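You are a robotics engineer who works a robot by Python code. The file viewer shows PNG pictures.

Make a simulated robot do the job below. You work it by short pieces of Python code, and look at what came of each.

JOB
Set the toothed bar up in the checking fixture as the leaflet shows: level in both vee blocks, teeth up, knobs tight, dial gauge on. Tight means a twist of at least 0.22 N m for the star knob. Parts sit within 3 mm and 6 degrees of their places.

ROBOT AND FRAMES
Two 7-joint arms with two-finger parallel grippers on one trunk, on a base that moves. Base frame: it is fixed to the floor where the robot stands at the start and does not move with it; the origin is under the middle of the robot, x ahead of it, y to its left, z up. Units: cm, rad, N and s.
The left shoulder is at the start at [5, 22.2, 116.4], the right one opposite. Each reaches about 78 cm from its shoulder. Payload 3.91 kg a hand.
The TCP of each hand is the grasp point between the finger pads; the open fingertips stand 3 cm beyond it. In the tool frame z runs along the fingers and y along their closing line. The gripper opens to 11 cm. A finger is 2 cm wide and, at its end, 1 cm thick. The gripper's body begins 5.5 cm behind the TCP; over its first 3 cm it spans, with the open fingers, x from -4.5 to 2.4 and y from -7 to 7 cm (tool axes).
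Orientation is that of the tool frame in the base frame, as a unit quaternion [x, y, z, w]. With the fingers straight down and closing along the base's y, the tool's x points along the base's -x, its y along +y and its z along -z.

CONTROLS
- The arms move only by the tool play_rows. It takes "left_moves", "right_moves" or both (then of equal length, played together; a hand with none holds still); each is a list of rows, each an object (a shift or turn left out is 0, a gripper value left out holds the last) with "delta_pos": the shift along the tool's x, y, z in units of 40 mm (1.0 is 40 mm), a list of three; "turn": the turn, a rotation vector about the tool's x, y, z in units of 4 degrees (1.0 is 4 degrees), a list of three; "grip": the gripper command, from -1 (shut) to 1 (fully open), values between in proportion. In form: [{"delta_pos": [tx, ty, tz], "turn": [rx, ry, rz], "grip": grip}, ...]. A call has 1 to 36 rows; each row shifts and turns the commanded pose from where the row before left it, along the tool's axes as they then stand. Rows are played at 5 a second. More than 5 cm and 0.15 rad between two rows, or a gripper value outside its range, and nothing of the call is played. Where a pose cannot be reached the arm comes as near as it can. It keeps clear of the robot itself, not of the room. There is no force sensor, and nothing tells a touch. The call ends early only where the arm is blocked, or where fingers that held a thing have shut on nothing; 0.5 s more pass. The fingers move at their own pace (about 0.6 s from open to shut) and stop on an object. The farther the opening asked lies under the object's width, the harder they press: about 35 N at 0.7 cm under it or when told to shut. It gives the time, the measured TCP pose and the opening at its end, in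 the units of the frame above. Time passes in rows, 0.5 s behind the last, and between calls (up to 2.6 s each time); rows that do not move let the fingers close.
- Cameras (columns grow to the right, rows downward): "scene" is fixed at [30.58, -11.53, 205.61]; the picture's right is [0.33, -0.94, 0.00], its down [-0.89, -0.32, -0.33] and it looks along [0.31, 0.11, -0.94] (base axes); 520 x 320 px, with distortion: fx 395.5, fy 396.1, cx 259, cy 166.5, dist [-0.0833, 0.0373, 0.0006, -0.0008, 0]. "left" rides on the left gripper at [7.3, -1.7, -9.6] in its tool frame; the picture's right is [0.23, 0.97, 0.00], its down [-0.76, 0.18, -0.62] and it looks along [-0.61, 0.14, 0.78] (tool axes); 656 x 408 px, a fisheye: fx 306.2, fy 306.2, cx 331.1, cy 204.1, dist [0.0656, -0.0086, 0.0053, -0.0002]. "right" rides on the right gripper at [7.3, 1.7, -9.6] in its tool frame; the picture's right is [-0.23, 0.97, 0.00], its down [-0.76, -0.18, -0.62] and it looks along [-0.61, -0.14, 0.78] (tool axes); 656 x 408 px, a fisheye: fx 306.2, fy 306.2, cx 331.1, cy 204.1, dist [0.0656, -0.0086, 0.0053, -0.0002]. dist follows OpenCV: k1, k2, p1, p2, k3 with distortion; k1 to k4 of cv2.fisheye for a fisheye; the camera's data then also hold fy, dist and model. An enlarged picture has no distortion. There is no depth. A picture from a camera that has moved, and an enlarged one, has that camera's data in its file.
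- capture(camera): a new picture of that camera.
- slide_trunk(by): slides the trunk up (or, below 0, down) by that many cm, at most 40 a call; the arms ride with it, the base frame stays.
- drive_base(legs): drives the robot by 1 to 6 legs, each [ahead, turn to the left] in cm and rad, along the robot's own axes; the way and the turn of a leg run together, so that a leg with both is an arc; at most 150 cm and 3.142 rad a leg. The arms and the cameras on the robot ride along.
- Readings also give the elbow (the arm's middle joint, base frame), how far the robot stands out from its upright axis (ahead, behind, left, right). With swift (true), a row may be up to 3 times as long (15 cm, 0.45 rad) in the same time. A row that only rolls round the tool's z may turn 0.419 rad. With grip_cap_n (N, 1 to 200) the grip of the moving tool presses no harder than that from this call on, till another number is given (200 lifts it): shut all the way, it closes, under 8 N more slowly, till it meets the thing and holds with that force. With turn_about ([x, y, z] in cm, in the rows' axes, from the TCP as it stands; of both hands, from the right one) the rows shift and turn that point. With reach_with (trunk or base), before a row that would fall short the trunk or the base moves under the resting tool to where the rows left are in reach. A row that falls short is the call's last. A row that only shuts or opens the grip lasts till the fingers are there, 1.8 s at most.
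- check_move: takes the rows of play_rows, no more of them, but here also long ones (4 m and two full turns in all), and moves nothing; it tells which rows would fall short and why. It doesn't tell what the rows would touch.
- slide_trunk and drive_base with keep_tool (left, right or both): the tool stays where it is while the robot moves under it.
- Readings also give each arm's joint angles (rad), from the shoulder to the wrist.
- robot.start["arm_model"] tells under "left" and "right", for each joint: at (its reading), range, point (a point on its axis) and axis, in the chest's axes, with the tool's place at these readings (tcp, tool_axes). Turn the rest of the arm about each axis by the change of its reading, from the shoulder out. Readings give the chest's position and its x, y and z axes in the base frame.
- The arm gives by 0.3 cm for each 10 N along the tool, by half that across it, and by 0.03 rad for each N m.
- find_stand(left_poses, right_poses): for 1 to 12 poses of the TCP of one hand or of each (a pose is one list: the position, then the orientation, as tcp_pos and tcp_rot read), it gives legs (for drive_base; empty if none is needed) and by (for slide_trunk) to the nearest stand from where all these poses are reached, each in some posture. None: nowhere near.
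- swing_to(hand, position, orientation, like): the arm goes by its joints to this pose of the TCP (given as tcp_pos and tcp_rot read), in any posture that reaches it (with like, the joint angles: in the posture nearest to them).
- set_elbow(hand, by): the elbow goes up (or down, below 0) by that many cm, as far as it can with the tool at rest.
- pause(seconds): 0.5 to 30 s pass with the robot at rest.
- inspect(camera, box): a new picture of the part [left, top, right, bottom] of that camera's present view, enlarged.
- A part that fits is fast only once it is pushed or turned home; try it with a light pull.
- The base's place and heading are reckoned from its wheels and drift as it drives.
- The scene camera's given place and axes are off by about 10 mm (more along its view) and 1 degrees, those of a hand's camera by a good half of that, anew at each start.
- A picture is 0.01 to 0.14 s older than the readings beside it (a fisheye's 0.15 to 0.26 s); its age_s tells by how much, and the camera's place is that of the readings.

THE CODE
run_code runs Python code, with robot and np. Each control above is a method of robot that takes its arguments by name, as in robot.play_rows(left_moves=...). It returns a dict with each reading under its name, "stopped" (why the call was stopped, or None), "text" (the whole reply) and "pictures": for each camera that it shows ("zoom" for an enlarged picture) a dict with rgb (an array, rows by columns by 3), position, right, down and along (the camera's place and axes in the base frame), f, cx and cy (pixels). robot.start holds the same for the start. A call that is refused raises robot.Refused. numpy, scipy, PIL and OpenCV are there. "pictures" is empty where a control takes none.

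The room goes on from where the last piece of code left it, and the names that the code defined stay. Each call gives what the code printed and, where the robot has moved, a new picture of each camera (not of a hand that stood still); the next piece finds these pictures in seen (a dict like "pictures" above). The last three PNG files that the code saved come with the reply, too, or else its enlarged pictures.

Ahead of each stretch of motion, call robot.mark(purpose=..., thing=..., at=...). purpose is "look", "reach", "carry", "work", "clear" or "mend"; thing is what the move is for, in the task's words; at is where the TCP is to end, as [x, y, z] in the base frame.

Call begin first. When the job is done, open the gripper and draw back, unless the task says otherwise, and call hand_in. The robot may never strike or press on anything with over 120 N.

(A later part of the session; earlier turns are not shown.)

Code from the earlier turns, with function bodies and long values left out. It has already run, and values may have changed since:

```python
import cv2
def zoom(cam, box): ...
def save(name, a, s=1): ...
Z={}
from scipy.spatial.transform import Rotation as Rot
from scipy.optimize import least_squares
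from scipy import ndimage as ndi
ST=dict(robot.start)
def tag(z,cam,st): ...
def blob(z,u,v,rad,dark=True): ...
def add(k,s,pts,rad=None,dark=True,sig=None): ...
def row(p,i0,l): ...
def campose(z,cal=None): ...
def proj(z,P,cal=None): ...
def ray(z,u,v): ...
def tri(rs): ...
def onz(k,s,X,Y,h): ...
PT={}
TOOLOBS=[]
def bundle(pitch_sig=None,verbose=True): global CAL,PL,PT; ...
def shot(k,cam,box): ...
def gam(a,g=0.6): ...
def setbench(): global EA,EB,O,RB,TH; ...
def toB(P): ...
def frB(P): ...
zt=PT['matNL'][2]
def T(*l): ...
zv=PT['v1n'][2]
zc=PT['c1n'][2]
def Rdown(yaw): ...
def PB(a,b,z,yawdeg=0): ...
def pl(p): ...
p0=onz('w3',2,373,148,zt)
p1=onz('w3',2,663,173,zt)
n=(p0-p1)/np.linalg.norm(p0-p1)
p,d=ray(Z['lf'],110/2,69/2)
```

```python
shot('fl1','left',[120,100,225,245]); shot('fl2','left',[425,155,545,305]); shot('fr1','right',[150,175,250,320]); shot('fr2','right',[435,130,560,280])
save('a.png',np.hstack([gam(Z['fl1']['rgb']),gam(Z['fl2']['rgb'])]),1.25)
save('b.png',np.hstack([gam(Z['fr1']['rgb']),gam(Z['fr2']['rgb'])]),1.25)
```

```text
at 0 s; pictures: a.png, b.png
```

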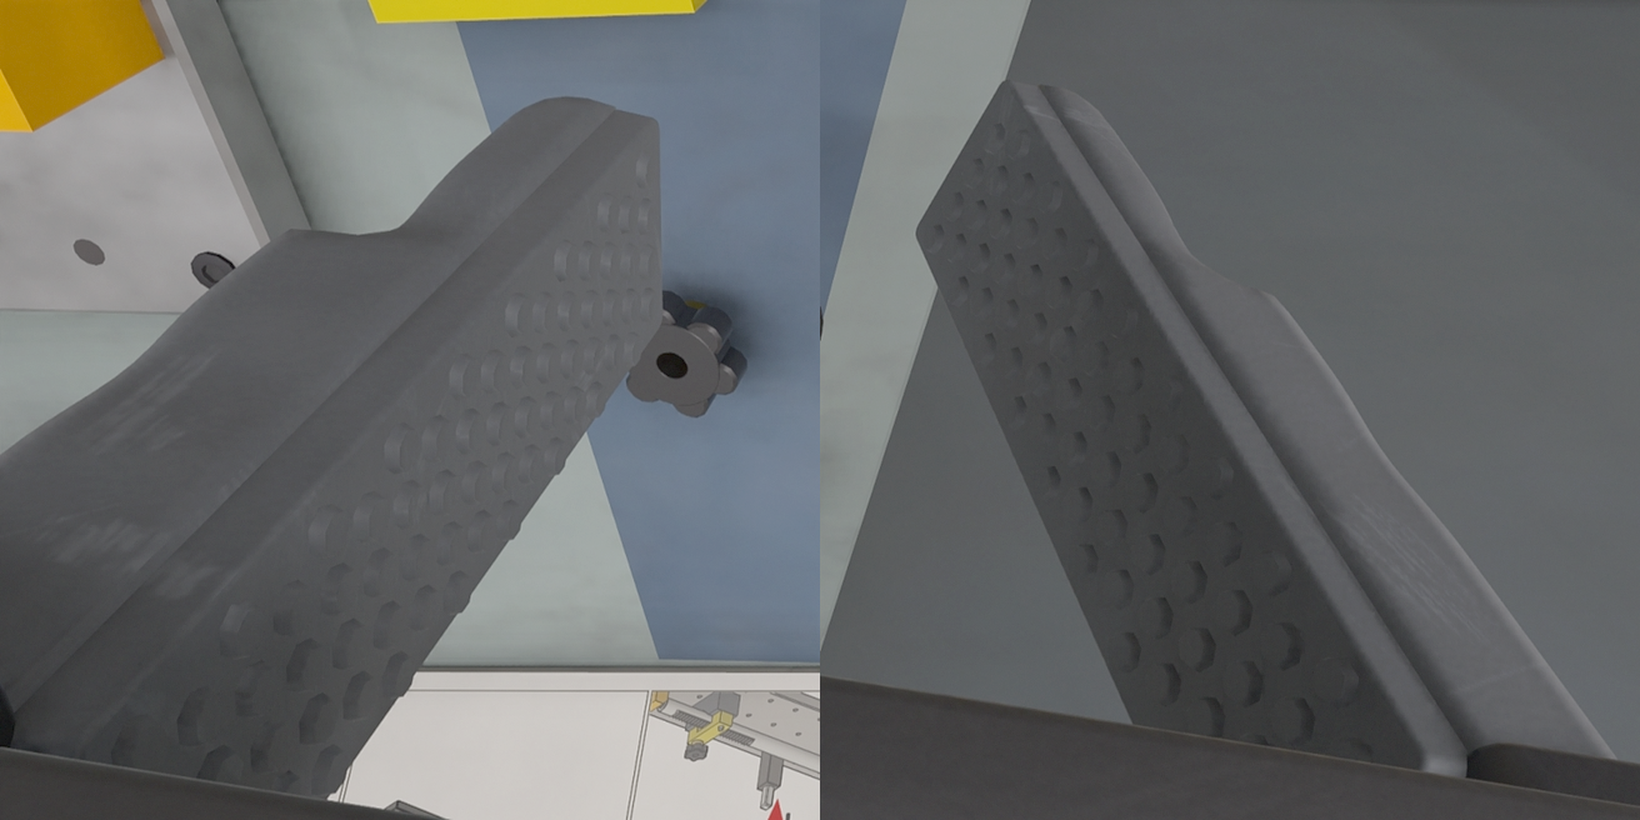

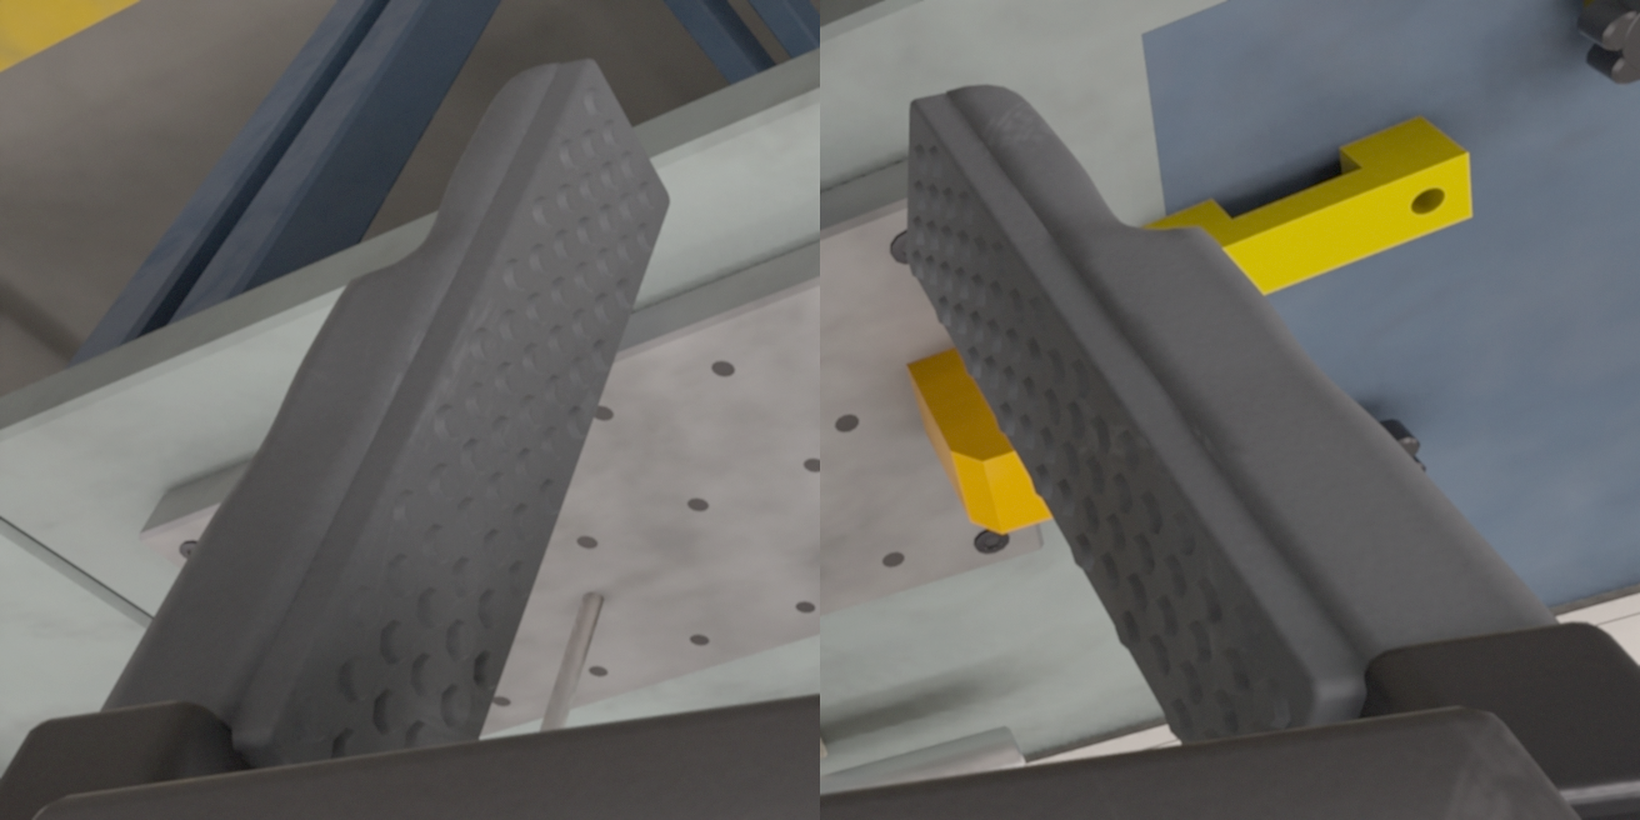

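```python
def toolpose(z):
    # tool pose consistent with the picture's camera data
    R=np.array([z['right'],z['down'],z['along']]).T; U,_,Vt=np.linalg.svd(R); R=U@Vt
    Rt=R@MR[z['cam']].T
    return np.array(z['position'])-Rt@MP[z['cam']],Rt
MR={};MP={}
for c,k in(('left','l1'),('right','r1')):
    z=Z[k]; Rt=Rot.from_quat(z['tq']).as_matrix(); R=np.array([z['right'],z['down'],z['along']]).T
    MR[c]=Rt.T@R; MP[c]=Rt.T@(z['position']-z['tp']); print(c,MP[c]); print(MR[c].round(4).tolist())
FT={('fl1',1,-1):(659,120),('fl1',-1,-1):(663,322),('fl2',1,1):(1005-820,79),('fl2',-1,1):(914-820,234),
    ('fr1',1,-1):(594,58),('fr1',-1,-1):(671,201),('fr2',1,1):(910-820,101),('fr2',-1,1):(908-820,266)}
for (k,sx,sy),(X,Y) in FT.items():
    p,d=ray(Z[k],(X+.5)/1.25-.5,(Y+.5)/1.25-.5); tp,Rt=toolpose(Z[k]); p=Rt.T@(p-tp); d=Rt.T@d
    print(k,sx,sy,p+d*(sy*5.5-p[1])/d[1], p+d*(3-p[2])/d[2])
```

```text
left [ 7.44 -1.61 -9.61]
[[0.2276, -0.7605, -0.6081], [0.9738, 0.1773, 0.1427], [-0.0007, -0.6246, 0.7809]]
right [ 7.312  1.645 -9.585]
[[-0.2258, -0.7599, -0.6095], [0.9742, -0.1769, -0.1403], [-0.0012, -0.6254, 0.7803]]
fl1 1 -1 [ 0.846 -5.5    2.772] [ 0.739 -5.576  3.   ]
fl1 -1 -1 [-1.096 -5.5    2.775] [-1.237 -5.575  3.   ]
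fl2 1 1 [1.024 5.5   2.332] [0.711 5.901 3.   ]
fl2 -1 1 [-0.885  5.5    2.344] [-1.301  5.894  3.   ]
fr1 1 -1 [ 0.865 -5.5    2.536] [ 0.592 -5.767  3.   ]
fr1 -1 -1 [-1.036 -5.5    2.483] [-1.421 -5.799  3.   ]
fr2 1 1 [1.011 5.5   2.246] [0.566 5.736 3.   ]
fr2 -1 1 [-0.91   5.5    2.214] [-1.5    5.747  3.   ]
at 0 s; pictures: none, as the robot has not moved
```

```python
def ortho(R):
    U,_,Vt=np.linalg.svd(R); return U@Vt
MR['left']=ortho(np.array([[0.2277,-0.7607,-0.6079],[0.9737,0.1779,0.1421],[0,-0.6243,0.7812]]))
MR['right']=ortho(np.array([[-0.2277,-0.7607,-0.6079],[0.9737,-0.1779,-0.1421],[0,-0.6243,0.7812]]))
MP['left']=np.array([7.32,-1.7,-9.6]); MP['right']=np.array([7.32,1.7,-9.6])
def fingres(cal,P):
    Q=[]
    for (k,sx,sy),(X,Y) in FT.items():
        z=Z[k]; p,R=campose(z,cal); d=R@np.array([((X+.5)/1.25-.5-z['cx'])/z['f'],((Y+.5)/1.25-.5-z['cy'])/z['f'],1])
        tp,Rt=toolpose(z); p=Rt.T@(p-tp); d=Rt.T@d; q=p+d*(sy*5.53-p[1])/d[1]; Q.append([q[0]*sx,q[2]])
    Q=np.array(Q); m=Q.mean(0); fingres.Q=Q
    return np.concatenate([((Q-m)/[0.02,0.035]).ravel(),[(m[1]-2.95)/0.1]])
TOOLOBS[:]=[fingres]
add('fl1',1.25,{'k2':(672,365)},15)
bundle(0.004); setbench(); print(fingres.Q)
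AM=robot.start['arm_model']
def fk(h,q):
    m=AM[h]; R=np.eye(3); t=np.zeros(3); pts=[]
    for i in range(7):
        a=np.array(m['axis'][i]); a=a/np.linalg.norm(a); p=np.array(m['point'][i]); pts.append(R@p+t)
        Ri=Rot.from_rotvec(a*(q[i]-m['at'][i])).as_matrix(); t=R@(p-Ri@p)+t; R=R@Ri
    return R@np.array(m['tcp'])+t, R@ortho(np.array(m['tool_axes']).T), np.array(pts)
def ik(h,p,R,q0):
    lo,hi=np.array(AM[h]['range']).T; q0=np.clip(q0,lo+1e-3,hi-1e-3)
    def r(q):
        a,b,_=fk(h,q); return np.concatenate([a-p,30*Rot.from_matrix(b@R.T).as_rotvec(),0.15*(q-q0)])
    s=least_squares(r,q0,bounds=(lo,hi)); return s.x,np.linalg.norm(s.fun[:6])
def test(stand,h,poses,zc=116.44):
    a0,b0,phi=stand; c=frB([a0,b0,zc]); Rc=Rot.from_euler('z',TH-np.radians(phi)).as_matrix(); q=np.array(AM[h]['at'])
    for nm,P in poses.items():
        p,R=PB(*P); q,e=ik(h,Rc.T@(p-c),Rc.T@R.as_matrix(),q); print(h,nm,q.round(2),round(e,2),'elbow',toB(c+Rc@fk(h,q)[2][3]).round(0))
test((22,2,28),'left',dict(v2up=(87,34.9,102,6),v2=(87,34.9,90.3,6),Lup=(56.7,-16.2,102,-90),L=(56.7,-16.2,92.5,-90)))
test((22,2,-3),'right',dict(v1=(56.7,24,90.3,76),R=(56.7,-50.2,92.5,90),R2=(56.7,-50.2,92.5,-90),bar=(73,-33,93,90),c2=(55.8,6,90,3),k=(52.6,15,90,0),kR=(59.6,-50.2,99,0)))
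test((22,2,-3),'left',dict(c1=(54.7,35.5,90,-41),L=(56.7,-16.2,97,-90),k=(66.8,7,90,0),kL=(59.6,-16.2,99,-60)))
test((22,2,45),'left',dict(g=(77,32.8,95,0),post=(63,-33.2,101,0)))
```

```text
f1 rms 0.08 []
f2 rms 0.06 []
f3 rms 0.23 []
r1 rms 0.16 []
l3 rms 0.22 []
p2 rms 0.18 []
p3 rms 0.08 []
p1 rms 0.03 []
l1 rms 0.11 []
l2 rms 0.11 []
l4 rms 0.28 []
r2 rms 0.4 []
p4 rms 0.58 []
g1 rms 0.34 []
fl1 rms 0.03 []
scene [0.087 0.263 0.447] [ 0.605 -0.058 -0.328] sd [0.115 0.199 0.105] [0.097 0.054 0.042]
left [-0.08   0.221  1.077] [ 0.265  0.126 -0.809] sd [0.01  0.064 0.078] [0.067 0.035 0.034]
right [-0.287 -0.771 -0.5  ] [-0.339  0.312  0.095] sd [0.009 0.064 0.077] [0.045 0.028 0.036]
plate [ 62.531 -20.14   88.057   0.221   5.     -5.505   7.   ] [0.036 0.024 0.103 0.001 0.003 0.009 0.011]
c1f [46.919 49.064 88.093] [0.04  0.03  0.108]
c1n [44.183 43.926 88.095] [0.036 0.023 0.104]
c2l [52.335 20.735 88.1  ] [0.03  0.016 0.103]
c2r [53.917 15.148 88.101] [0.031 0.021 0.105]
gctr [60.732 47.213 96.048] [0.055 0.047 0.116]
gtip [62.169 47.483 86.943] [0.067 0.062 0.136]
gtop [61.842 47.417 99.627] [0.079 0.06  0.143]
k1 [48.047 25.969 88.155] [0.03  0.015 0.103]
k2 [63.578 21.508 88.156] [0.04  0.021 0.105]
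matNL [38.224 49.322 85.853] [0.047 0.048 0.122]
matNR [46.349 13.16  85.852] [0.037 0.032 0.118]
post [ 68.626 -18.804  98.488] [0.11  0.117 0.178]
sLf [61.662 -2.937 95.563] [0.042 0.031 0.12 ]
sLn [55.973 -4.203 94.898] [0.039 0.029 0.118]
sRf [ 69.117 -36.135  95.563] [0.059 0.044 0.124]
sRn [ 63.423 -37.38   94.898] [0.057 0.042 0.121]
v1f [52.934 35.672 89.828] [0.034 0.018 0.105]
v1n [47.124 35.781 89.828] [0.031 0.017 0.105]
v2l [76.252 55.751 89.834] [0.07  0.04  0.109]
v2r [78.134 50.247 89.833] [0.069 0.035 0.108]
[[0.962 2.921]
 [0.956 2.945]
 [0.969 2.925]
 [0.971 2.93 ]
 [0.957 2.944]
 [0.945 2.898]
 [0.967 2.911]
 [0.984 2.871]]
left v2up [-0.77  1.99  0.45  1.05  2.01 -1.42  0.28] 0.0 elbow [ 59.  38. 124.]
left v2 [-1.12  2.    0.49  1.02  2.12 -1.13  0.25] 0.0 elbow [ 61.  37. 121.]
left Lup [-1.15  2.57  1.29  2.02  1.86 -1.25  0.29] 8.1 elbow [ 65.  21. 127.]
left L [-1.15  2.57  1.04  2.08  1.74 -0.99  0.3 ] 10.39 elbow [ 65.  21. 126.]
right v1 [ 1.35 -0.4  -1.58  1.07 -1.79  1.54 -2.94] 0.39 elbow [ 53.  -5. 111.]
right R [ 1.78  1.27 -2.57  2.19 -2.5   1.17 -3.  ] 25.7 elbow [ 40. -47. 117.]
right R2 [ 2.12  1.72 -2.21  1.69 -1.66  1.49 -1.52] 0.0 elbow [ 28. -50. 114.]
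right bar [ 2.02  0.81 -2.57  2.02 -2.08  0.91 -3.  ] 18.58 elbow [ 49. -40. 124.]
right c2 [ 1.85  0.07 -2.1   1.84 -1.4   1.02 -1.49] 0.0 elbow [ 57. -19. 124.]
right k [ 1.81 -0.21 -2.02  1.62 -1.33  1.07 -1.37] 0.0 elbow [ 56. -10. 122.]
right kR [ 1.49  1.61 -1.44  1.66 -1.59  1.62 -3.  ] 1.71 elbow [ 31. -50. 117.]
left c1 [-0.87  2.    0.46  2.13  1.57 -1.04  0.07] 0.0 elbow [ 36.  52. 124.]
left L [-1.15  2.57  1.27  2.22  1.79 -0.94 -0.05] 25.2 elbow [ 49.  40. 126.]
left k [-1.15  2.57  0.95  1.95  1.76 -0.93  1.17] 11.09 elbow [ 49.  41. 126.]
left kL [-1.15  2.57  1.3   2.16  1.82 -0.96  0.42] 25.23 elbow [ 49.  40. 127.]
left g [-1.08  0.97  1.31  1.76  1.33 -1.77  0.39] 0.0 elbow [ 50.  42. 109.]
left post [-1.15  2.57  1.16  1.67  1.89 -1.19  1.78] 10.88 elbow [ 69.   8. 126.]
at 0 s; pictures: none, as the robot has not moved
```

```python
QN={'left':np.array([1.9,0.6,-1.6,1.6,1.7,-1.5,0.0]),'right':np.array([1.9,0.6,-1.6,1.6,-1.4,1.5,-1.0])}
def test(stand,h,poses,zc=116.44):
    a0,b0,phi=stand; c=frB([a0,b0,zc]); Rc=Rot.from_euler('z',TH-np.radians(phi)).as_matrix(); print(stand)
    for nm,P in poses.items():
        p,R=PB(*P); q,e=ik(h,Rc.T@(p-c),Rc.T@R.as_matrix(),QN[h]); print('  ',h,nm,q.round(2),round(e,2),'elbow',toB(c+Rc@fk(h,q)[2][3]).round(0))
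for n in PT:
    if n[0]!='h' or n=='hm5': print(n,toB(PT[n]))
test((22,1,30),'left',dict(v2up=(86.9,34.8,102,6),v2=(86.9,34.8,90,6),Lup=(56.6,-16.4,102,-90),L=(56.6,-16.4,92,-90)))
for B in((22,1,-6),(22,1,-10)):
    test(B,'right',dict(v1=(56.6,24,90,-104),v1up=(56.6,24,102,-104),R2=(56.7,-50.4,92,-90),bar=(73,-33,93,-90),c2=(55.8,6,90,3),k=(52.6,15,90,0),kR=(59.6,-50.2,99,-170)))
    test(B,'left',dict(c1=(54.7,35.5,90,-41),L=(56.7,-16.4,97,-90),k=(66.8,7,90,0),kL=(59.6,-16.4,99,-60)))
test((22,1,45),'left',dict(g=(77,32.8,95,0),post=(63,-33.4,101,0)))
```

```text
c1f [56.519 37.606 88.093]
c1n [52.725 33.192 88.095]
c2l [55.604  8.778 88.1  ]
c2r [55.925  2.981 88.101]
gctr [69.593 32.777 96.048]
gtip [71.054 32.726 86.943]
gtop [70.721 32.733 99.627]
k1 [52.566 14.824 88.155]
k2 [66.744  7.072 88.156]
matNL [48.092 39.761 85.853]
matNR [48.105  2.698 85.852]
post [ 62.847 -33.368  98.488]
sLf [ 59.525 -16.36   95.563]
sLn [ 53.696 -16.351  94.898]
sRf [ 59.533 -50.386  95.563]
sRn [ 53.705 -50.354  94.898]
v1f [59.458 23.222 89.828]
v1n [53.812 24.601 89.828]
v2l [86.605 37.711 89.834]
v2r [87.237 31.929 89.833]
hm5 [ 56.607 -33.337  88.057]
(22, 1, 30)
   left v2up [ 1.83  1.37 -1.73  1.06  1.57 -1.67  0.32] 0.0 elbow [ 58.  39. 118.]
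   left v2 [ 1.56  1.35 -1.85  1.04  1.72 -1.32  0.3 ] 0.0 elbow [ 59.  38. 116.]
   left Lup [ 1.8   0.35 -1.68  1.81  1.78 -1.49  0.39] 0.0 elbow [ 66.  11. 123.]
   left L [ 1.6   0.33 -1.79  1.8   1.55 -1.36  0.42] 0.0 elbow [ 66.  10. 117.]
(22, 1, -6)
   right v1 [ 1.47 -0.4  -1.73  1.04 -1.59  1.42  0.23] 0.0 elbow [ 54.  -4. 113.]
   right v1up [ 1.81 -0.39 -1.69  1.07 -1.27  1.5   0.21] 0.0 elbow [ 54.  -5. 123.]
   right R2 [ 1.65  1.78 -1.81  1.74 -1.61  1.41 -1.5 ] 0.0 elbow [ 28. -50. 116.]
   right bar [ 1.65  1.1  -1.83  1.5  -1.52  1.39 -1.08] 0.0 elbow [ 47. -45. 117.]
   right c2 [ 1.58  0.21 -1.83  1.86 -1.63  1.32 -1.43] 0.0 elbow [ 59. -22. 116.]
   right k [ 1.56 -0.1  -1.81  1.63 -1.59  1.34 -1.31] 0.0 elbow [ 58. -13. 116.]
   right kR [ 1.77  1.69 -1.69  1.66 -1.59  1.65 -0.1 ] 0.0 elbow [ 31. -50. 116.]
(22, 1, -6)
   left c1 [ 1.62  1.27 -1.89  2.08  1.45 -1.32  0.01] 0.0 elbow [ 32.  52. 116.]
   left L [ 1.56 -0.4  -1.57  1.2   1.56 -1.56 -0.07] 0.7 elbow [ 53.  13. 116.]
   left k [ 1.55  0.24 -1.79  1.48  1.57 -1.35  1.14] 0.0 elbow [ 53.  32. 115.]
   left kL [ 1.62 -0.4  -1.57  1.11  1.62 -1.55  0.36] 1.16 elbow [ 52.  13. 118.]
(22, 1, -10)
   right v1 [ 1.54 -0.32 -1.81  1.13 -1.5   1.35  0.3 ] 0.0 elbow [ 56.  -4. 115.]
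   right v1up [ 1.82 -0.3  -1.7   1.16 -1.27  1.48  0.28] 0.0 elbow [ 56.  -5. 123.]
   right R2 [ 1.64  1.9  -1.79  1.76 -1.62  1.42 -1.52] 0.0 elbow [ 28. -50. 115.]
   right bar [ 1.66  1.23 -1.83  1.56 -1.54  1.39 -1.07] 0.0 elbow [ 47. -45. 117.]
   right c2 [ 1.59  0.29 -1.84  1.92 -1.65  1.32 -1.38] 0.0 elbow [ 61. -22. 116.]
   right k [ 1.57 -0.03 -1.81  1.69 -1.6   1.33 -1.25] 0.0 elbow [ 60. -12. 116.]
   right kR [ 1.75  1.81 -1.66  1.69 -1.6   1.67 -0.12] 0.0 elbow [ 31. -50. 115.]
(22, 1, -10)
   left c1 [ 1.61  1.15 -1.88  2.02  1.47 -1.32 -0.01] 0.0 elbow [ 32.  52. 116.]
   left L [ 1.55 -0.4  -1.57  1.25  1.55 -1.53 -0.09] 2.57 elbow [ 52.  15. 116.]
   left k [ 1.54  0.14 -1.79  1.4   1.58 -1.35  1.09] 0.0 elbow [ 52.  31. 115.]
   left kL [ 1.62 -0.4  -1.57  1.16  1.62 -1.52  0.34] 3.07 elbow [ 52.  15. 118.]
(22, 1, 45)
   left g [ 1.67  2.14 -1.69  1.74  1.51 -1.55  0.39] 0.0 elbow [ 50.  42. 115.]
   left post [ 1.76  0.2  -1.77  1.14  1.8  -1.5   1.7 ] 0.0 elbow [ 65.  -5. 121.]
at 0 s; pictures: none, as the robot has not moved
```

```python
test((23,0.5,-13),'right',dict(v1=(56.6,24,90,-104),v1up=(56.6,24,102,-104),R2=(56.7,-50.4,92,-90)))
for B in((27.5,1,5),(27.5,1,8)):
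    test(B,'right',dict(bar=(73,-33,93,-90),bar2=(52,-33,93,-90),c2=(55.8,6,90,3),k1=(52.6,15,90,0),k2=(66.8,7,90,0),kR=(59.6,-50.2,99,-170)))
    test(B,'left',dict(v2=(86.9,34.8,90,6),v2up=(86.9,34.8,102,6),c1=(54.7,35.5,90,-41),L=(56.7,-16.4,92,-90),k1=(52.6,15,90,0),kL=(59.6,-16.4,99,-60),g=(77,32.8,95,0)))
test((23,3,47),'left',dict(post=(63,-33.4,101,0)))
```

```text
(23, 0.5, -13)
   right v1 [ 1.54 -0.27 -1.81  1.2  -1.51  1.35  0.37] 0.0 elbow [ 58.  -4. 115.]
   right v1up [ 1.83 -0.25 -1.71  1.23 -1.26  1.47  0.34] 0.0 elbow [ 58.  -5. 123.]
   right R2 [ 1.62  2.02 -1.78  1.83 -1.63  1.42 -1.53] 0.0 elbow [ 28. -49. 115.]
(27.5, 1, 5)
   right bar [ 1.64  0.93 -1.82  1.57 -1.53  1.38 -1.03] 0.0 elbow [ 48. -46. 117.]
   right bar2 [ 1.65  1.56 -1.85  2.41 -1.72  1.44 -0.8 ] 0.0 elbow [ 30. -51. 116.]
   right c2 [ 1.58 -0.02 -1.83  1.86 -1.64  1.32 -1.39] 0.0 elbow [ 60. -22. 116.]
   right k1 [ 1.56 -0.34 -1.81  1.62 -1.59  1.33 -1.27] 0.0 elbow [ 59. -12. 116.]
   right k2 [ 1.55 -0.06 -1.79  1.43 -1.56  1.35 -1.73] 0.0 elbow [ 60. -20. 115.]
   right kR [ 1.78  1.54 -1.73  1.74 -1.56  1.61 -0.06] 0.0 elbow [ 31. -51. 117.]
(27.5, 1, 5)
   left v2 [ 1.51  0.75 -1.76  0.91  1.68 -1.36  0.34] 0.0 elbow [ 59.  40. 115.]
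   left v2up [ 1.74  0.77 -1.74  0.94  1.7  -1.6   0.35] 0.0 elbow [ 59.  40. 120.]
   left c1 [ 1.56  1.79 -1.89  2.39  1.33 -1.35  0.  ] 0.0 elbow [ 32.  52. 116.]
   left L [ 1.59 -0.23 -1.76  1.51  1.6  -1.37  0.26] 0.0 elbow [ 62.  11. 117.]
   left k1 [ 1.43  0.9  -1.81  2.51  1.25 -1.44  1.73] 0.7 elbow [ 56.  43. 113.]
   left kL [ 1.74 -0.21 -1.68  1.45  1.76 -1.45  0.67] 0.0 elbow [ 62.  12. 121.]
   left g [ 1.69  1.09 -1.81  1.59  1.62 -1.44  0.58] 0.0 elbow [ 52.  47. 118.]
(27.5, 1, 8)
   right bar [ 1.63  0.84 -1.81  1.51 -1.52  1.38 -1.05] 0.0 elbow [ 47. -45. 117.]
   right bar2 [ 1.66  1.47 -1.86  2.37 -1.7   1.43 -0.8 ] 0.0 elbow [ 30. -52. 116.]
   right c2 [ 1.58 -0.07 -1.82  1.82 -1.63  1.32 -1.43] 0.0 elbow [ 59. -22. 116.]
   right k1 [ 1.56 -0.38 -1.81  1.58 -1.58  1.33 -1.31] 0.0 elbow [ 58. -13. 116.]
   right k2 [ 1.54 -0.13 -1.79  1.38 -1.55  1.35 -1.78] 0.0 elbow [ 59. -20. 115.]
   right kR [ 1.78  1.45 -1.75  1.7  -1.54  1.59 -0.06] 0.0 elbow [ 31. -51. 117.]
(27.5, 1, 8)
   left v2 [ 1.53  0.86 -1.78  1.    1.68 -1.35  0.37] 0.0 elbow [ 59.  40. 115.]
   left v2up [ 1.75  0.87 -1.75  1.02  1.69 -1.6   0.38] 0.0 elbow [ 59.  41. 120.]
   left c1 [ 1.55  1.89 -1.89  2.42  1.32 -1.34 -0.02] 0.0 elbow [ 32.  52. 116.]
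   left L [ 1.59 -0.18 -1.77  1.56  1.59 -1.37  0.3 ] 0.0 elbow [ 63.  11. 117.]
   left k1 [ 1.45  0.95 -1.85  2.51  1.25 -1.42  1.74] 1.66 elbow [ 57.  42. 114.]
   left kL [ 1.75 -0.15 -1.69  1.5   1.76 -1.44  0.72] 0.0 elbow [ 63.  12. 121.]
   left g [ 1.7   1.18 -1.81  1.64  1.61 -1.44  0.59] 0.0 elbow [ 52.  47. 118.]
(23, 3, 47)
   left post [ 1.75  0.18 -1.77  1.09  1.8  -1.51  1.71] 0.0 elbow [ 65.  -5. 121.]
at 0 s; pictures: none, as the robot has not moved
```

```python
print('left object',toB(onz('w2',1.6,960,432,0)))
from scipy.spatial.transform import Slerp
def upd(r,show=True):
    global ST
    ST={**ST,**r}
    if show: print(r['text'])
    return r
def cur(h):
    z=robot.capture(camera=h)['pictures'][h]; z['cam']=h
    p,R=toolpose(z); return p,Rot.from_matrix(R)
def desc(p,R):
    M=RB.T@R.as_matrix(); return f"ab z={toB(p).round(2)} yaw={np.degrees(np.arctan2(-M[0,1],M[1,1])):.2f} zaxis={M[:,2].round(4)}"
tgt=[53,39.5,114]
robot.mark(purpose='reach',thing='far vee block',at=tgt)
try:
    r=upd(robot.swing_to(hand='left',position=tgt,orientation=[float(v) for v in Rdown(np.radians(12)).as_quat()],like=[2.0,0.9,-1.7,1.0,1.7,-1.75,0.3]))
except robot.Refused as e: print('refused',e)
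```

```text
left object [ 33.561 125.178  -0.   ]
time_s: 5.5
left_tcp_pos: [53.03, 39.6, 113.93]
left_tcp_rot: [-0.105, 0.994, 0.0, -0.001]
left_gripper_width: 10.98
left_joint angles: [1.936, 0.805, -1.637, 0.972, 1.669, -1.878, 0.384]
left_elbow: [25.8, 42.58, 124.24]
right_tcp_pos: [33.49, -6.44, 113.33]
right_tcp_rot: [0.001, 1.0, 0.0, -0.001]
right_gripper_width: 11.03
right_joint angles: [1.957, 0.496, -1.433, 1.946, -1.131, 1.735, -1.63]
right_elbow: [29.95, -34.66, 127.01]
trunk travel left (down, up): [-40.6, 7.6]
robot x, y, heading: [0.14, 0.37, -0.0]
stands out: [57.7, 29.3, 48.3, 40.5]
chest position: [0.01, 0.03, 116.43]
chest axes: [[1.0, 0.0, 0.0], [0.0, 1.0, 0.0], [0.0, 0.0, 1.0]]
at 6 s; pictures: scene, left
```

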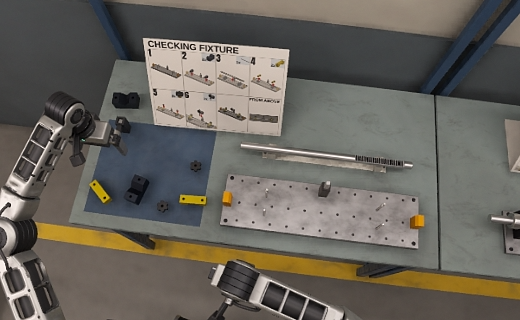

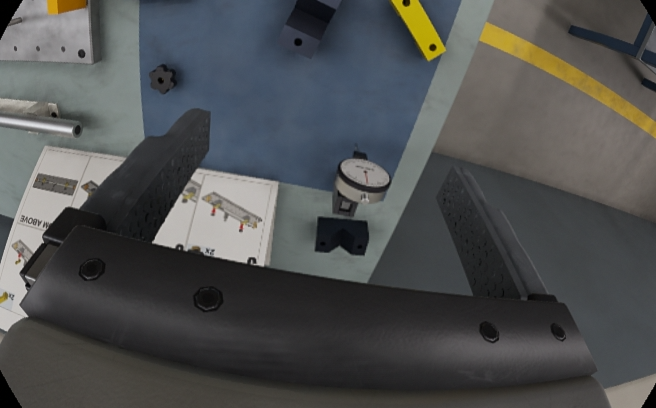

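```python
def HR(n):
    if n[0]=='h': return 0.4
    if n[0] in 'vc' : return 0.46
    if n in('k1','k2'): return 0.45
    return None
def detect(z,pts,tol=0.35,campose_=None):
    out={}; p,R=campose(z); H,W=z['rgb'].shape[:2]
    for n,(P,r) in pts.items():
        if (P-p)@R[:,2]<2: continue
        t=np.linspace(0,2*np.pi,24,endpoint=False); C=proj(z,P+r*np.c_[np.cos(t),np.sin(t),0*t]); c=proj(z,P)
        M=cv2.moments(C.astype(np.float32)); A=abs(M['m00']); cc=np.array([M['m10'],M['m01']])/M['m00']; rad=np.linalg.norm(C-cc,axis=1).max()
        if not(rad*1.3<c[0]<W-rad*1.3 and rad*1.3<c[1]<H-rad*1.3): continue
        g=ndi.gaussian_filter(z['rgb'].astype(float).sum(2),0.7); S=int(rad*(1.8+tol/r))+2
        x0,y0=max(int(cc[0])-S,0),max(int(cc[1])-S,0); pa=g[y0:int(cc[1])+S+1,x0:int(cc[0])+S+1]
        yy,xx=np.mgrid[y0:y0+pa.shape[0],x0:x0+pa.shape[1]]
        K=int(rad*1.5)+2; ti=np.zeros((2*K+1,)*2,np.uint8); to=ti.copy()
        cv2.fillPoly(ti,[np.round((C-cc+K)*16).astype(np.int32)],1,shift=4); cv2.fillPoly(to,[np.round(((C-cc)*1.5+K)*16).astype(np.int32)],1,shift=4); to=to-ti
        lg=np.log(pa+10); sc=cv2.filter2D(lg,-1,to/to.sum()-ti/ti.sum()); sc[np.hypot(xx-cc[0],yy-cc[1])>rad*tol/r]=-9
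        j=np.unravel_index(sc.argmax(),sc.shape)
        fg=cv2.filter2D(pa,-1,ti/ti.sum())[j]; bg=cv2.filter2D(pa,-1,to/to.sum())[j]
        if sc[j]<0.12: continue
        lab,_=ndi.label(pa<(fg+bg)/2); 
        if lab[j]==0: continue
        m=ndi.binary_fill_holes(lab==lab[j])
        if not 0.85<m.sum()/A<1.18: continue
        w=np.clip((bg-pa)/(bg-fg),0,1)*ndi.binary_dilation(m); w[ndi.binary_erosion(m)]=1
        out[n]=np.array([(w*xx).sum(),(w*yy).sum()])/w.sum()-(cc-c)
    return out
GONE=set()
def known(): return {n:(P,HR(n)) for n,P in PT.items() if HR(n) and n not in GONE}
shot('m1','left',[270,0,460,70]); shot('m2','left',[0,10,200,140]); shot('m3','left',[290,140,420,270]); shot('m4','left',[35,95,95,150])
for k in('m1','m2','m3'):
    d=detect(Z[k],known()); print(k,Z[k]['f'],{n:(u-proj(Z[k],PT[n])).round(1).tolist() for n,u in d.items()})
save('a.png',gam(Z['m2']['rgb']),1.6); save('b.png',gam(Z['m4']['rgb']),1.6); save('c.png',gam(Z['m3']['rgb']),1.6)
print(cur('left')[0],desc(*cur('left')))
```

```text
m1 888.3 {'c1f': [-1.8, -1.6], 'c1n': [-1.8, -1.6], 'v1f': [-1.6, -1.3], 'v1n': [-1.7, -1.4]}
m2 341.4 {'c2l': [-1.0, -0.7], 'c2r': [-1.2, -0.7], 'k1': [-1.0, -0.8], 'k2': [-0.9, -0.6], 'hn0': [-1.7, -0.8], 'hn1': [-2.1, -1.0], 'hm1': [-1.5, -0.5], 'hm2': [-1.6, -0.4], 'hf0': [-0.7, -0.3], 'hf1': [-0.8, -0.1], 'hf2': [-1.0, -0.2], 'hf3': [-1.4, -0.5]}
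m3 1492.2 {'v2l': [-1.9, -2.7], 'v2r': [-1.6, -2.5]}
[ 53.007  39.56  113.934] ab z=[ 60.38  27.   113.93] yaw=-0.68 zaxis=[-0.003  0.003 -1.   ]
at 6 s; pictures: a.png, b.png, c.png
```

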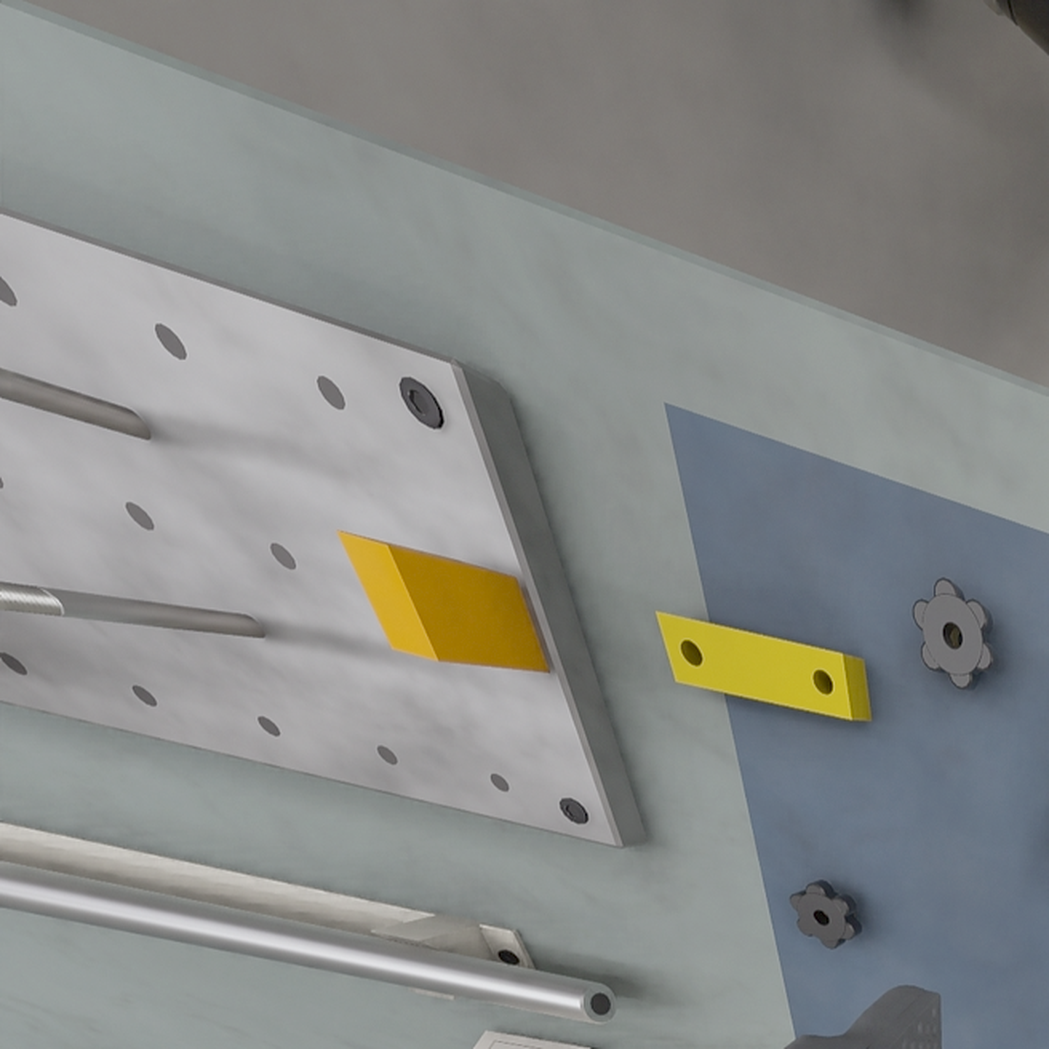

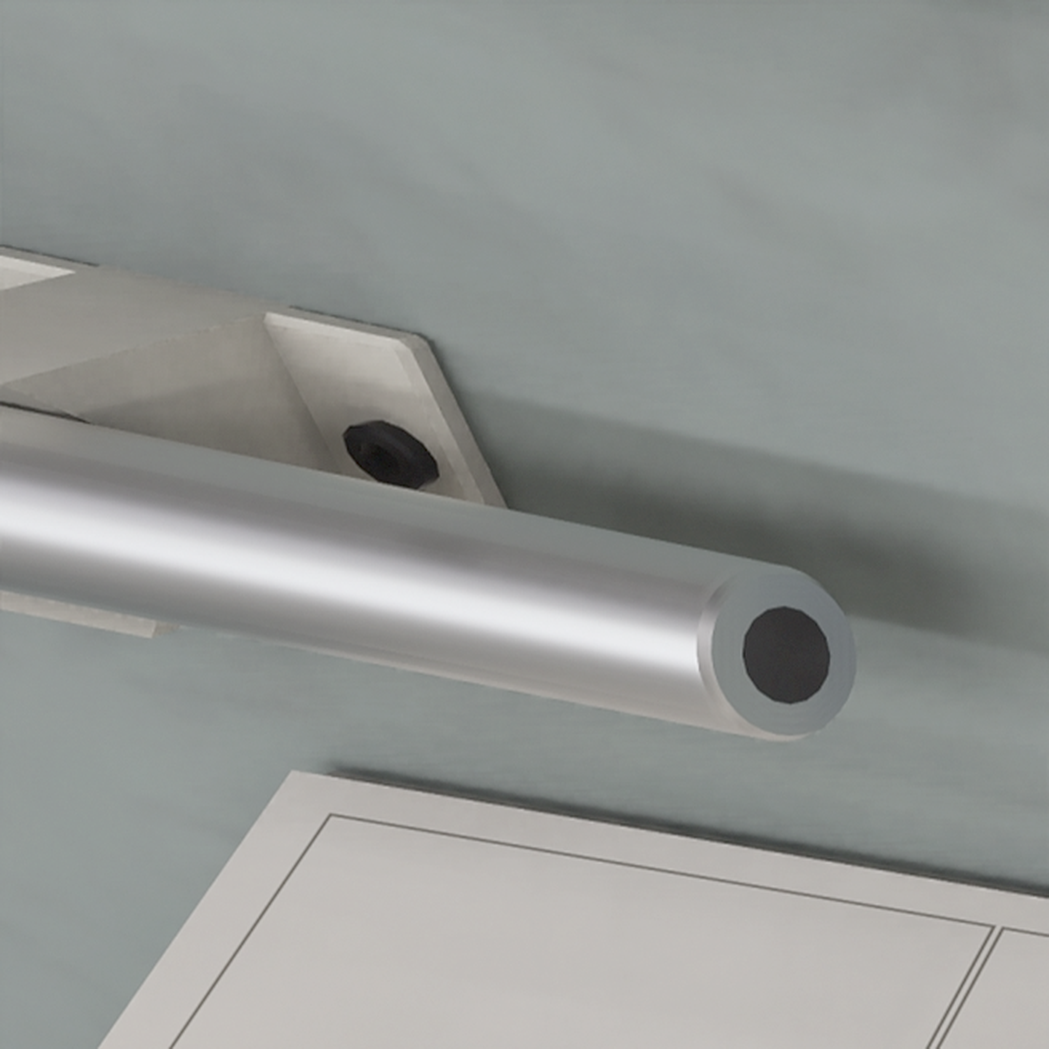

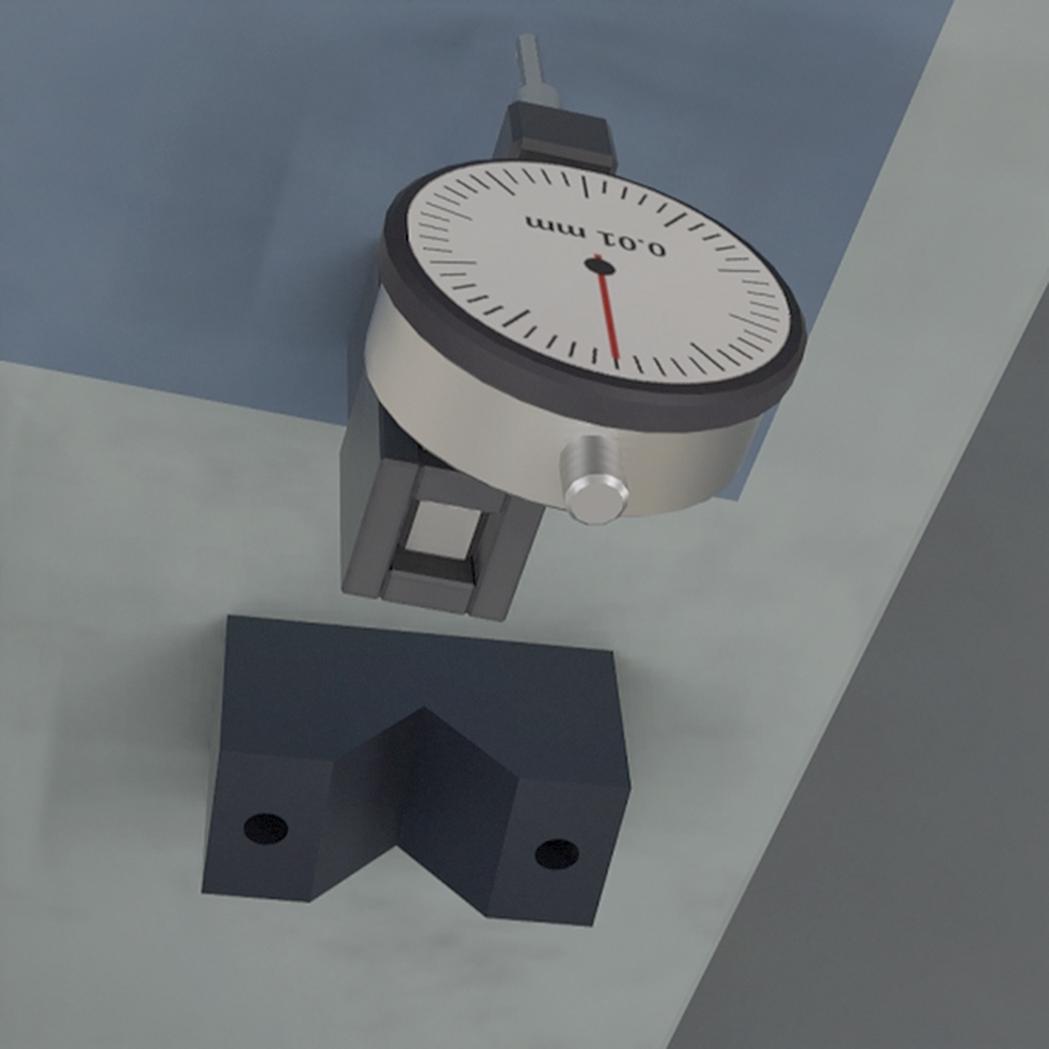

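```python
P,e=T(('m4',1.6,786,655),('b2',2.5,147,287)); BARL=toB(P); print('bar left end',BARL,e)
print('bar right end',toB(onz('b1',2.5,1075,452,BARL[2])))
print('dia',toB(onz('b2',2.5,400,252,BARL[2]))-toB(onz('b2',2.5,388,379,BARL[2])))
robot.mark(purpose='reach',thing='near vee block',at=[55.4,13.9,113.3])
r=upd(robot.drive_base(legs=[[23.2,0.45]]))
```

```text
bar left end [74.649 -6.399 89.735] [0.01, 0.01]
bar right end [ 74.665 -60.406  89.735]
dia [2.682 0.111 0.   ]
time_s: 7.9
left_tcp_pos: [52.71, 63.91, 114.03]
left_tcp_rot: [-0.324, 0.946, 0.0, -0.001]
left_gripper_width: 10.98
left_joint angles: [1.934, 0.803, -1.635, 0.97, 1.669, -1.878, 0.382]
left_elbow: [26.98, 54.35, 123.92]
right_tcp_pos: [55.4, 13.94, 113.53]
right_tcp_rot: [-0.224, 0.975, 0.0, 0.0]
right_gripper_width: 11.03
right_joint angles: [1.957, 0.496, -1.431, 1.944, -1.131, 1.735, -1.63]
right_elbow: [64.46, -12.82, 126.93]
trunk travel left (down, up): [-40.6, 7.6]
robot x, y, heading: [21.92, 5.25, 0.455]
stands out: [57.8, 29.3, 48.3, 40.5]
chest position: [22.3, 5.19, 116.33]
chest axes: [[0.899, 0.4379, -0.0001], [-0.4379, 0.899, 0.0], [0.0001, 0.0001, 1.0]]
at 8 s; pictures: scene, right, left
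```

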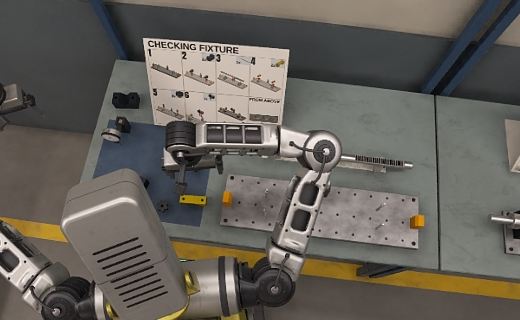

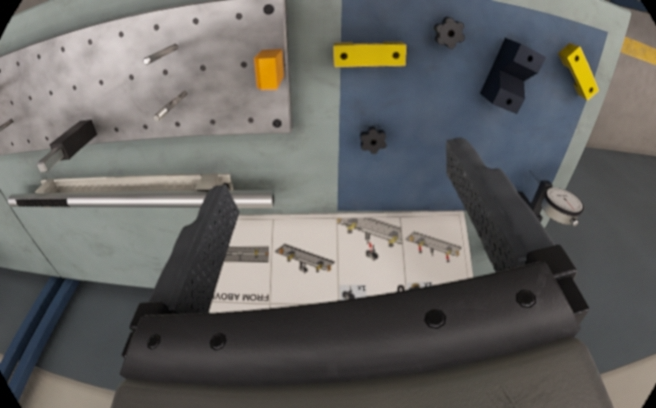

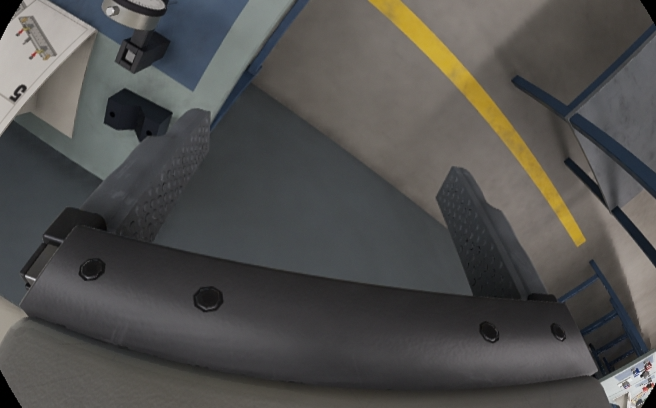

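```python
DR={'left':(np.eye(3),np.zeros(3)),'right':(np.eye(3),np.zeros(3))}  # map <- reported
_cp=campose
def campose(z,cal=None):
    p,R=_cp(z,cal)
    if 'D' in z: return z['D'][0]@p+z['D'][1], z['D'][0]@R
    return p,R
def shot(k,cam,box):
    z=tag(zoom(cam,box),cam,ST)
    if cam!='scene': z['D']=DR[cam]
    Z[k]=z; return z
def truetool(z):
    p,R=toolpose(z); return z['D'][0]@p+z['D'][1], Rot.from_matrix(z['D'][0]@R)
BOXES=[[40,20,240,200],[230,0,430,170],[420,20,620,200],[230,130,430,300],[20,130,200,300],[460,130,640,300]]
def loc(h,boxes=BOXES,tol=0.35,extra={},only=None):
    zs=[shot(f'{h}{i}',h,b) for i,b in enumerate(boxes)]
    K={**known(),**extra}
    if only: K={n:v for n,v in K.items() if only(n)}
    for it,tl in enumerate((tol,0.15)):
        ds=[detect(z,K,tl) for z in zs]; c=_cp(zs[0])[0]
        def setx(x):
            R=Rot.from_rotvec(x[3:]).as_matrix()
            for z in zs: z['D']=(R,c+x[:3]-R@c)
        def res(x):
            setx(x); r=[x[:2]/2,[x[2]/0.2],x[3:5]/0.003,[x[5]/0.05]]
            for z,d in zip(zs,ds):
                if d: r.append((proj(z,np.array([K[n][0] for n in d]))-np.array(list(d.values()))).ravel()/0.4)
            return np.concatenate(r)
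        s=least_squares(res,np.zeros(6),loss='soft_l1',x_scale='jac'); setx(s.x)
    DR[h]=zs[0]['D']; sd=np.sqrt(np.diag(np.linalg.inv(s.jac.T@s.jac)))
    ns=sorted({n for d in ds for n in d})
    p,R=truetool(zs[0])
    print(h,len(ns),'pts',ns if len(ns)<8 else '','rms px',round(0.4*float(np.sqrt((s.fun[6:]**2).mean())),2),'shift',toB(p-toolpose(zs[0])[0]).round(2),np.degrees(toB(s.x[3:])).round(2),'sd',sd[:3].round(3)); print('  true',desc(p,R))
    return p,R
p,R=loc('right',tol=1.0)
CMD={h:cur(h) for h in('left','right')}; GR={'left':1.0,'right':1.0}
def gw(w): return float(np.clip(2*w/11-1,-1,1))
def path(p0,R0,wps,vmax=4.0,wmax=0.135,acc=1.3,blend=4.0):
    """wps: list of (p,R,opts) in the reported frame; R may be None (interpolated). Corners are rounded."""
    P=[np.array(p0,float)]+[np.array(w[0],float) for w in wps]; Rs=[R0]+[w[1] for w in wps]; op=[{}]+[w[2] if len(w)>2 else {} for w in wps]
    L=np.r_[0,np.cumsum([max(np.linalg.norm(P[i+1]-P[i]),1e-3) for i in range(len(P)-1)])]
    ks=[i for i in range(len(P)) if Rs[i] is not None]; sl=Slerp(L[ks],Rot.concatenate([Rs[i] for i in ks]))
    s=np.unique(np.concatenate([np.linspace(L[i],L[i+1],200) for i in range(len(L)-1)])); lin=lambda t:np.array([np.interp(t,L,np.array(P)[:,j]) for j in range(3)]).T
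    X=lin(s)
    for i in range(1,len(P)-1):
        b=min(op[i].get('blend',blend),(L[i]-L[i-1])/2,(L[i+1]-L[i])/2); m=np.abs(s-L[i])<b
        if m.any():
            t=((s[m]-L[i]+b)/(2*b))[:,None]; X[m]=(1-t)**2*lin(L[i]-b)+2*t*(1-t)*P[i]+t**2*lin(L[i]+b)
    Q=sl(s); ds=np.linalg.norm(np.diff(X,axis=0),axis=1); da=(Q[:-1].inv()*Q[1:]).magnitude()
    d=np.maximum(np.maximum(ds,da*vmax/wmax),1e-9); seg=np.clip(np.searchsorted(L,s,side='left'),1,len(P)-1)
    v=np.array([op[j].get('v',vmax) for j in seg],float); v[0]=v[-1]=0
    for i in range(1,len(v)): v[i]=min(v[i],np.sqrt(v[i-1]**2+2*acc*d[i-1]))
    for i in range(len(v)-2,-1,-1): v[i]=min(v[i],np.sqrt(v[i+1]**2+2*acc*d[i]))
    t=np.r_[0,np.cumsum(2*d/(v[1:]+v[:-1]))]; n=max(int(np.ceil(t[-1])),1); ss=np.interp(np.arange(1,n+1)*t[-1]/n,t,s); ss[-1]=s[-1]
    return [(np.array([np.interp(q,s,X[:,j]) for j in range(3)]),sl(min(q,L[-1]))) for q in ss]
def torows(p,R,poses):
    rows=[]
    for q,Q in poses:
        rows.append({'delta_pos':[float(x) for x in R.inv().apply(q-p)/4],'turn':[float(x) for x in np.degrees((R.inv()*Q).as_rotvec())/4]}); p,R=q,Q
    return rows
def torep(h,p,R):
    D,t=DR[h]; return D.T@(p-t), (None if R is None else Rot.from_matrix(D.T)*R)
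def W(h,a,b,z,yaw=None,**o):
    R=yaw if (yaw is None or isinstance(yaw,Rot)) else Rdown(TH+np.radians(yaw))
    return (*torep(h,frB([a,b,z]),R),o)
def plan(h,wps,grip=None,gat=0,**kw):
    ps=path(*CMD[h],wps,**kw); rows=torows(*CMD[h],ps)
    if grip is not None: rows[min(int(gat*len(rows)),len(rows)-1)]['grip']=grip
    return rows,ps
def check(h,wps,**kw):
    rows,ps=plan(h,wps,**kw); print(len(rows),'rows'); print(robot.check_move(**{h+'_moves':rows[:36]})['text'])
def brief(r,h):
    print('t',r['time_s'],'stopped',r['stopped'],'w',r[h+'_gripper_width'],'q',r[h+'_joint angles'],'chest z',r['chest position'][2])
    ex=[l for l in r['text'].split('\n') if l.split(':')[0] not in robot.start]
    if ex: print(ex)
    p,R=cur(h); print('  meas-cmd',toB(p-CMD[h][0]).round(2),np.degrees(toB((R*CMD[h][1].inv()).as_rotvec())).round(2))
def go(h,wps,cap=None,post=[],pre=[],**kw):
    rows,ps=plan(h,wps,**kw); rows=pre+rows+post; assert len(rows)<=36,len(rows)
    a={h+'_moves':rows}
    if cap: a['grip_cap_n']=cap
    r=upd(robot.play_rows(**a),False); CMD[h]=ps[-1]; brief(r,h); return r
def mark(purpose,thing,w): robot.mark(purpose=purpose,thing=thing,at=[float(x) for x in w[0]])
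V1=toB((PT['v1n']+PT['v1f'])/2); d=toB(PT['v1f']-PT['v1n']); V1y=np.degrees(np.arctan2(d[1],d[0])); print(V1,V1y)
h='right'; wps=[W(h,V1[0],V1[1],101,V1y-90),W(h,V1[0],V1[1],96,V1y-90)]
check(h,wps)
```

```text
right 30 pts  rms px 0.15 shift [0.08 0.   0.06] [-0.01 -0.03  0.08] sd [0.034 0.015 0.011]
  true ab z=[ 57.17   1.63 113.4 ] yaw=13.40 zaxis=[-0.001  0.001 -1.   ]
[56.635 23.911 89.828] -13.717574024010121
20 rows
every row is in reach
at 8 s; pictures: scene, 052_zoom.png, 053_zoom.png, 054_zoom.png
```

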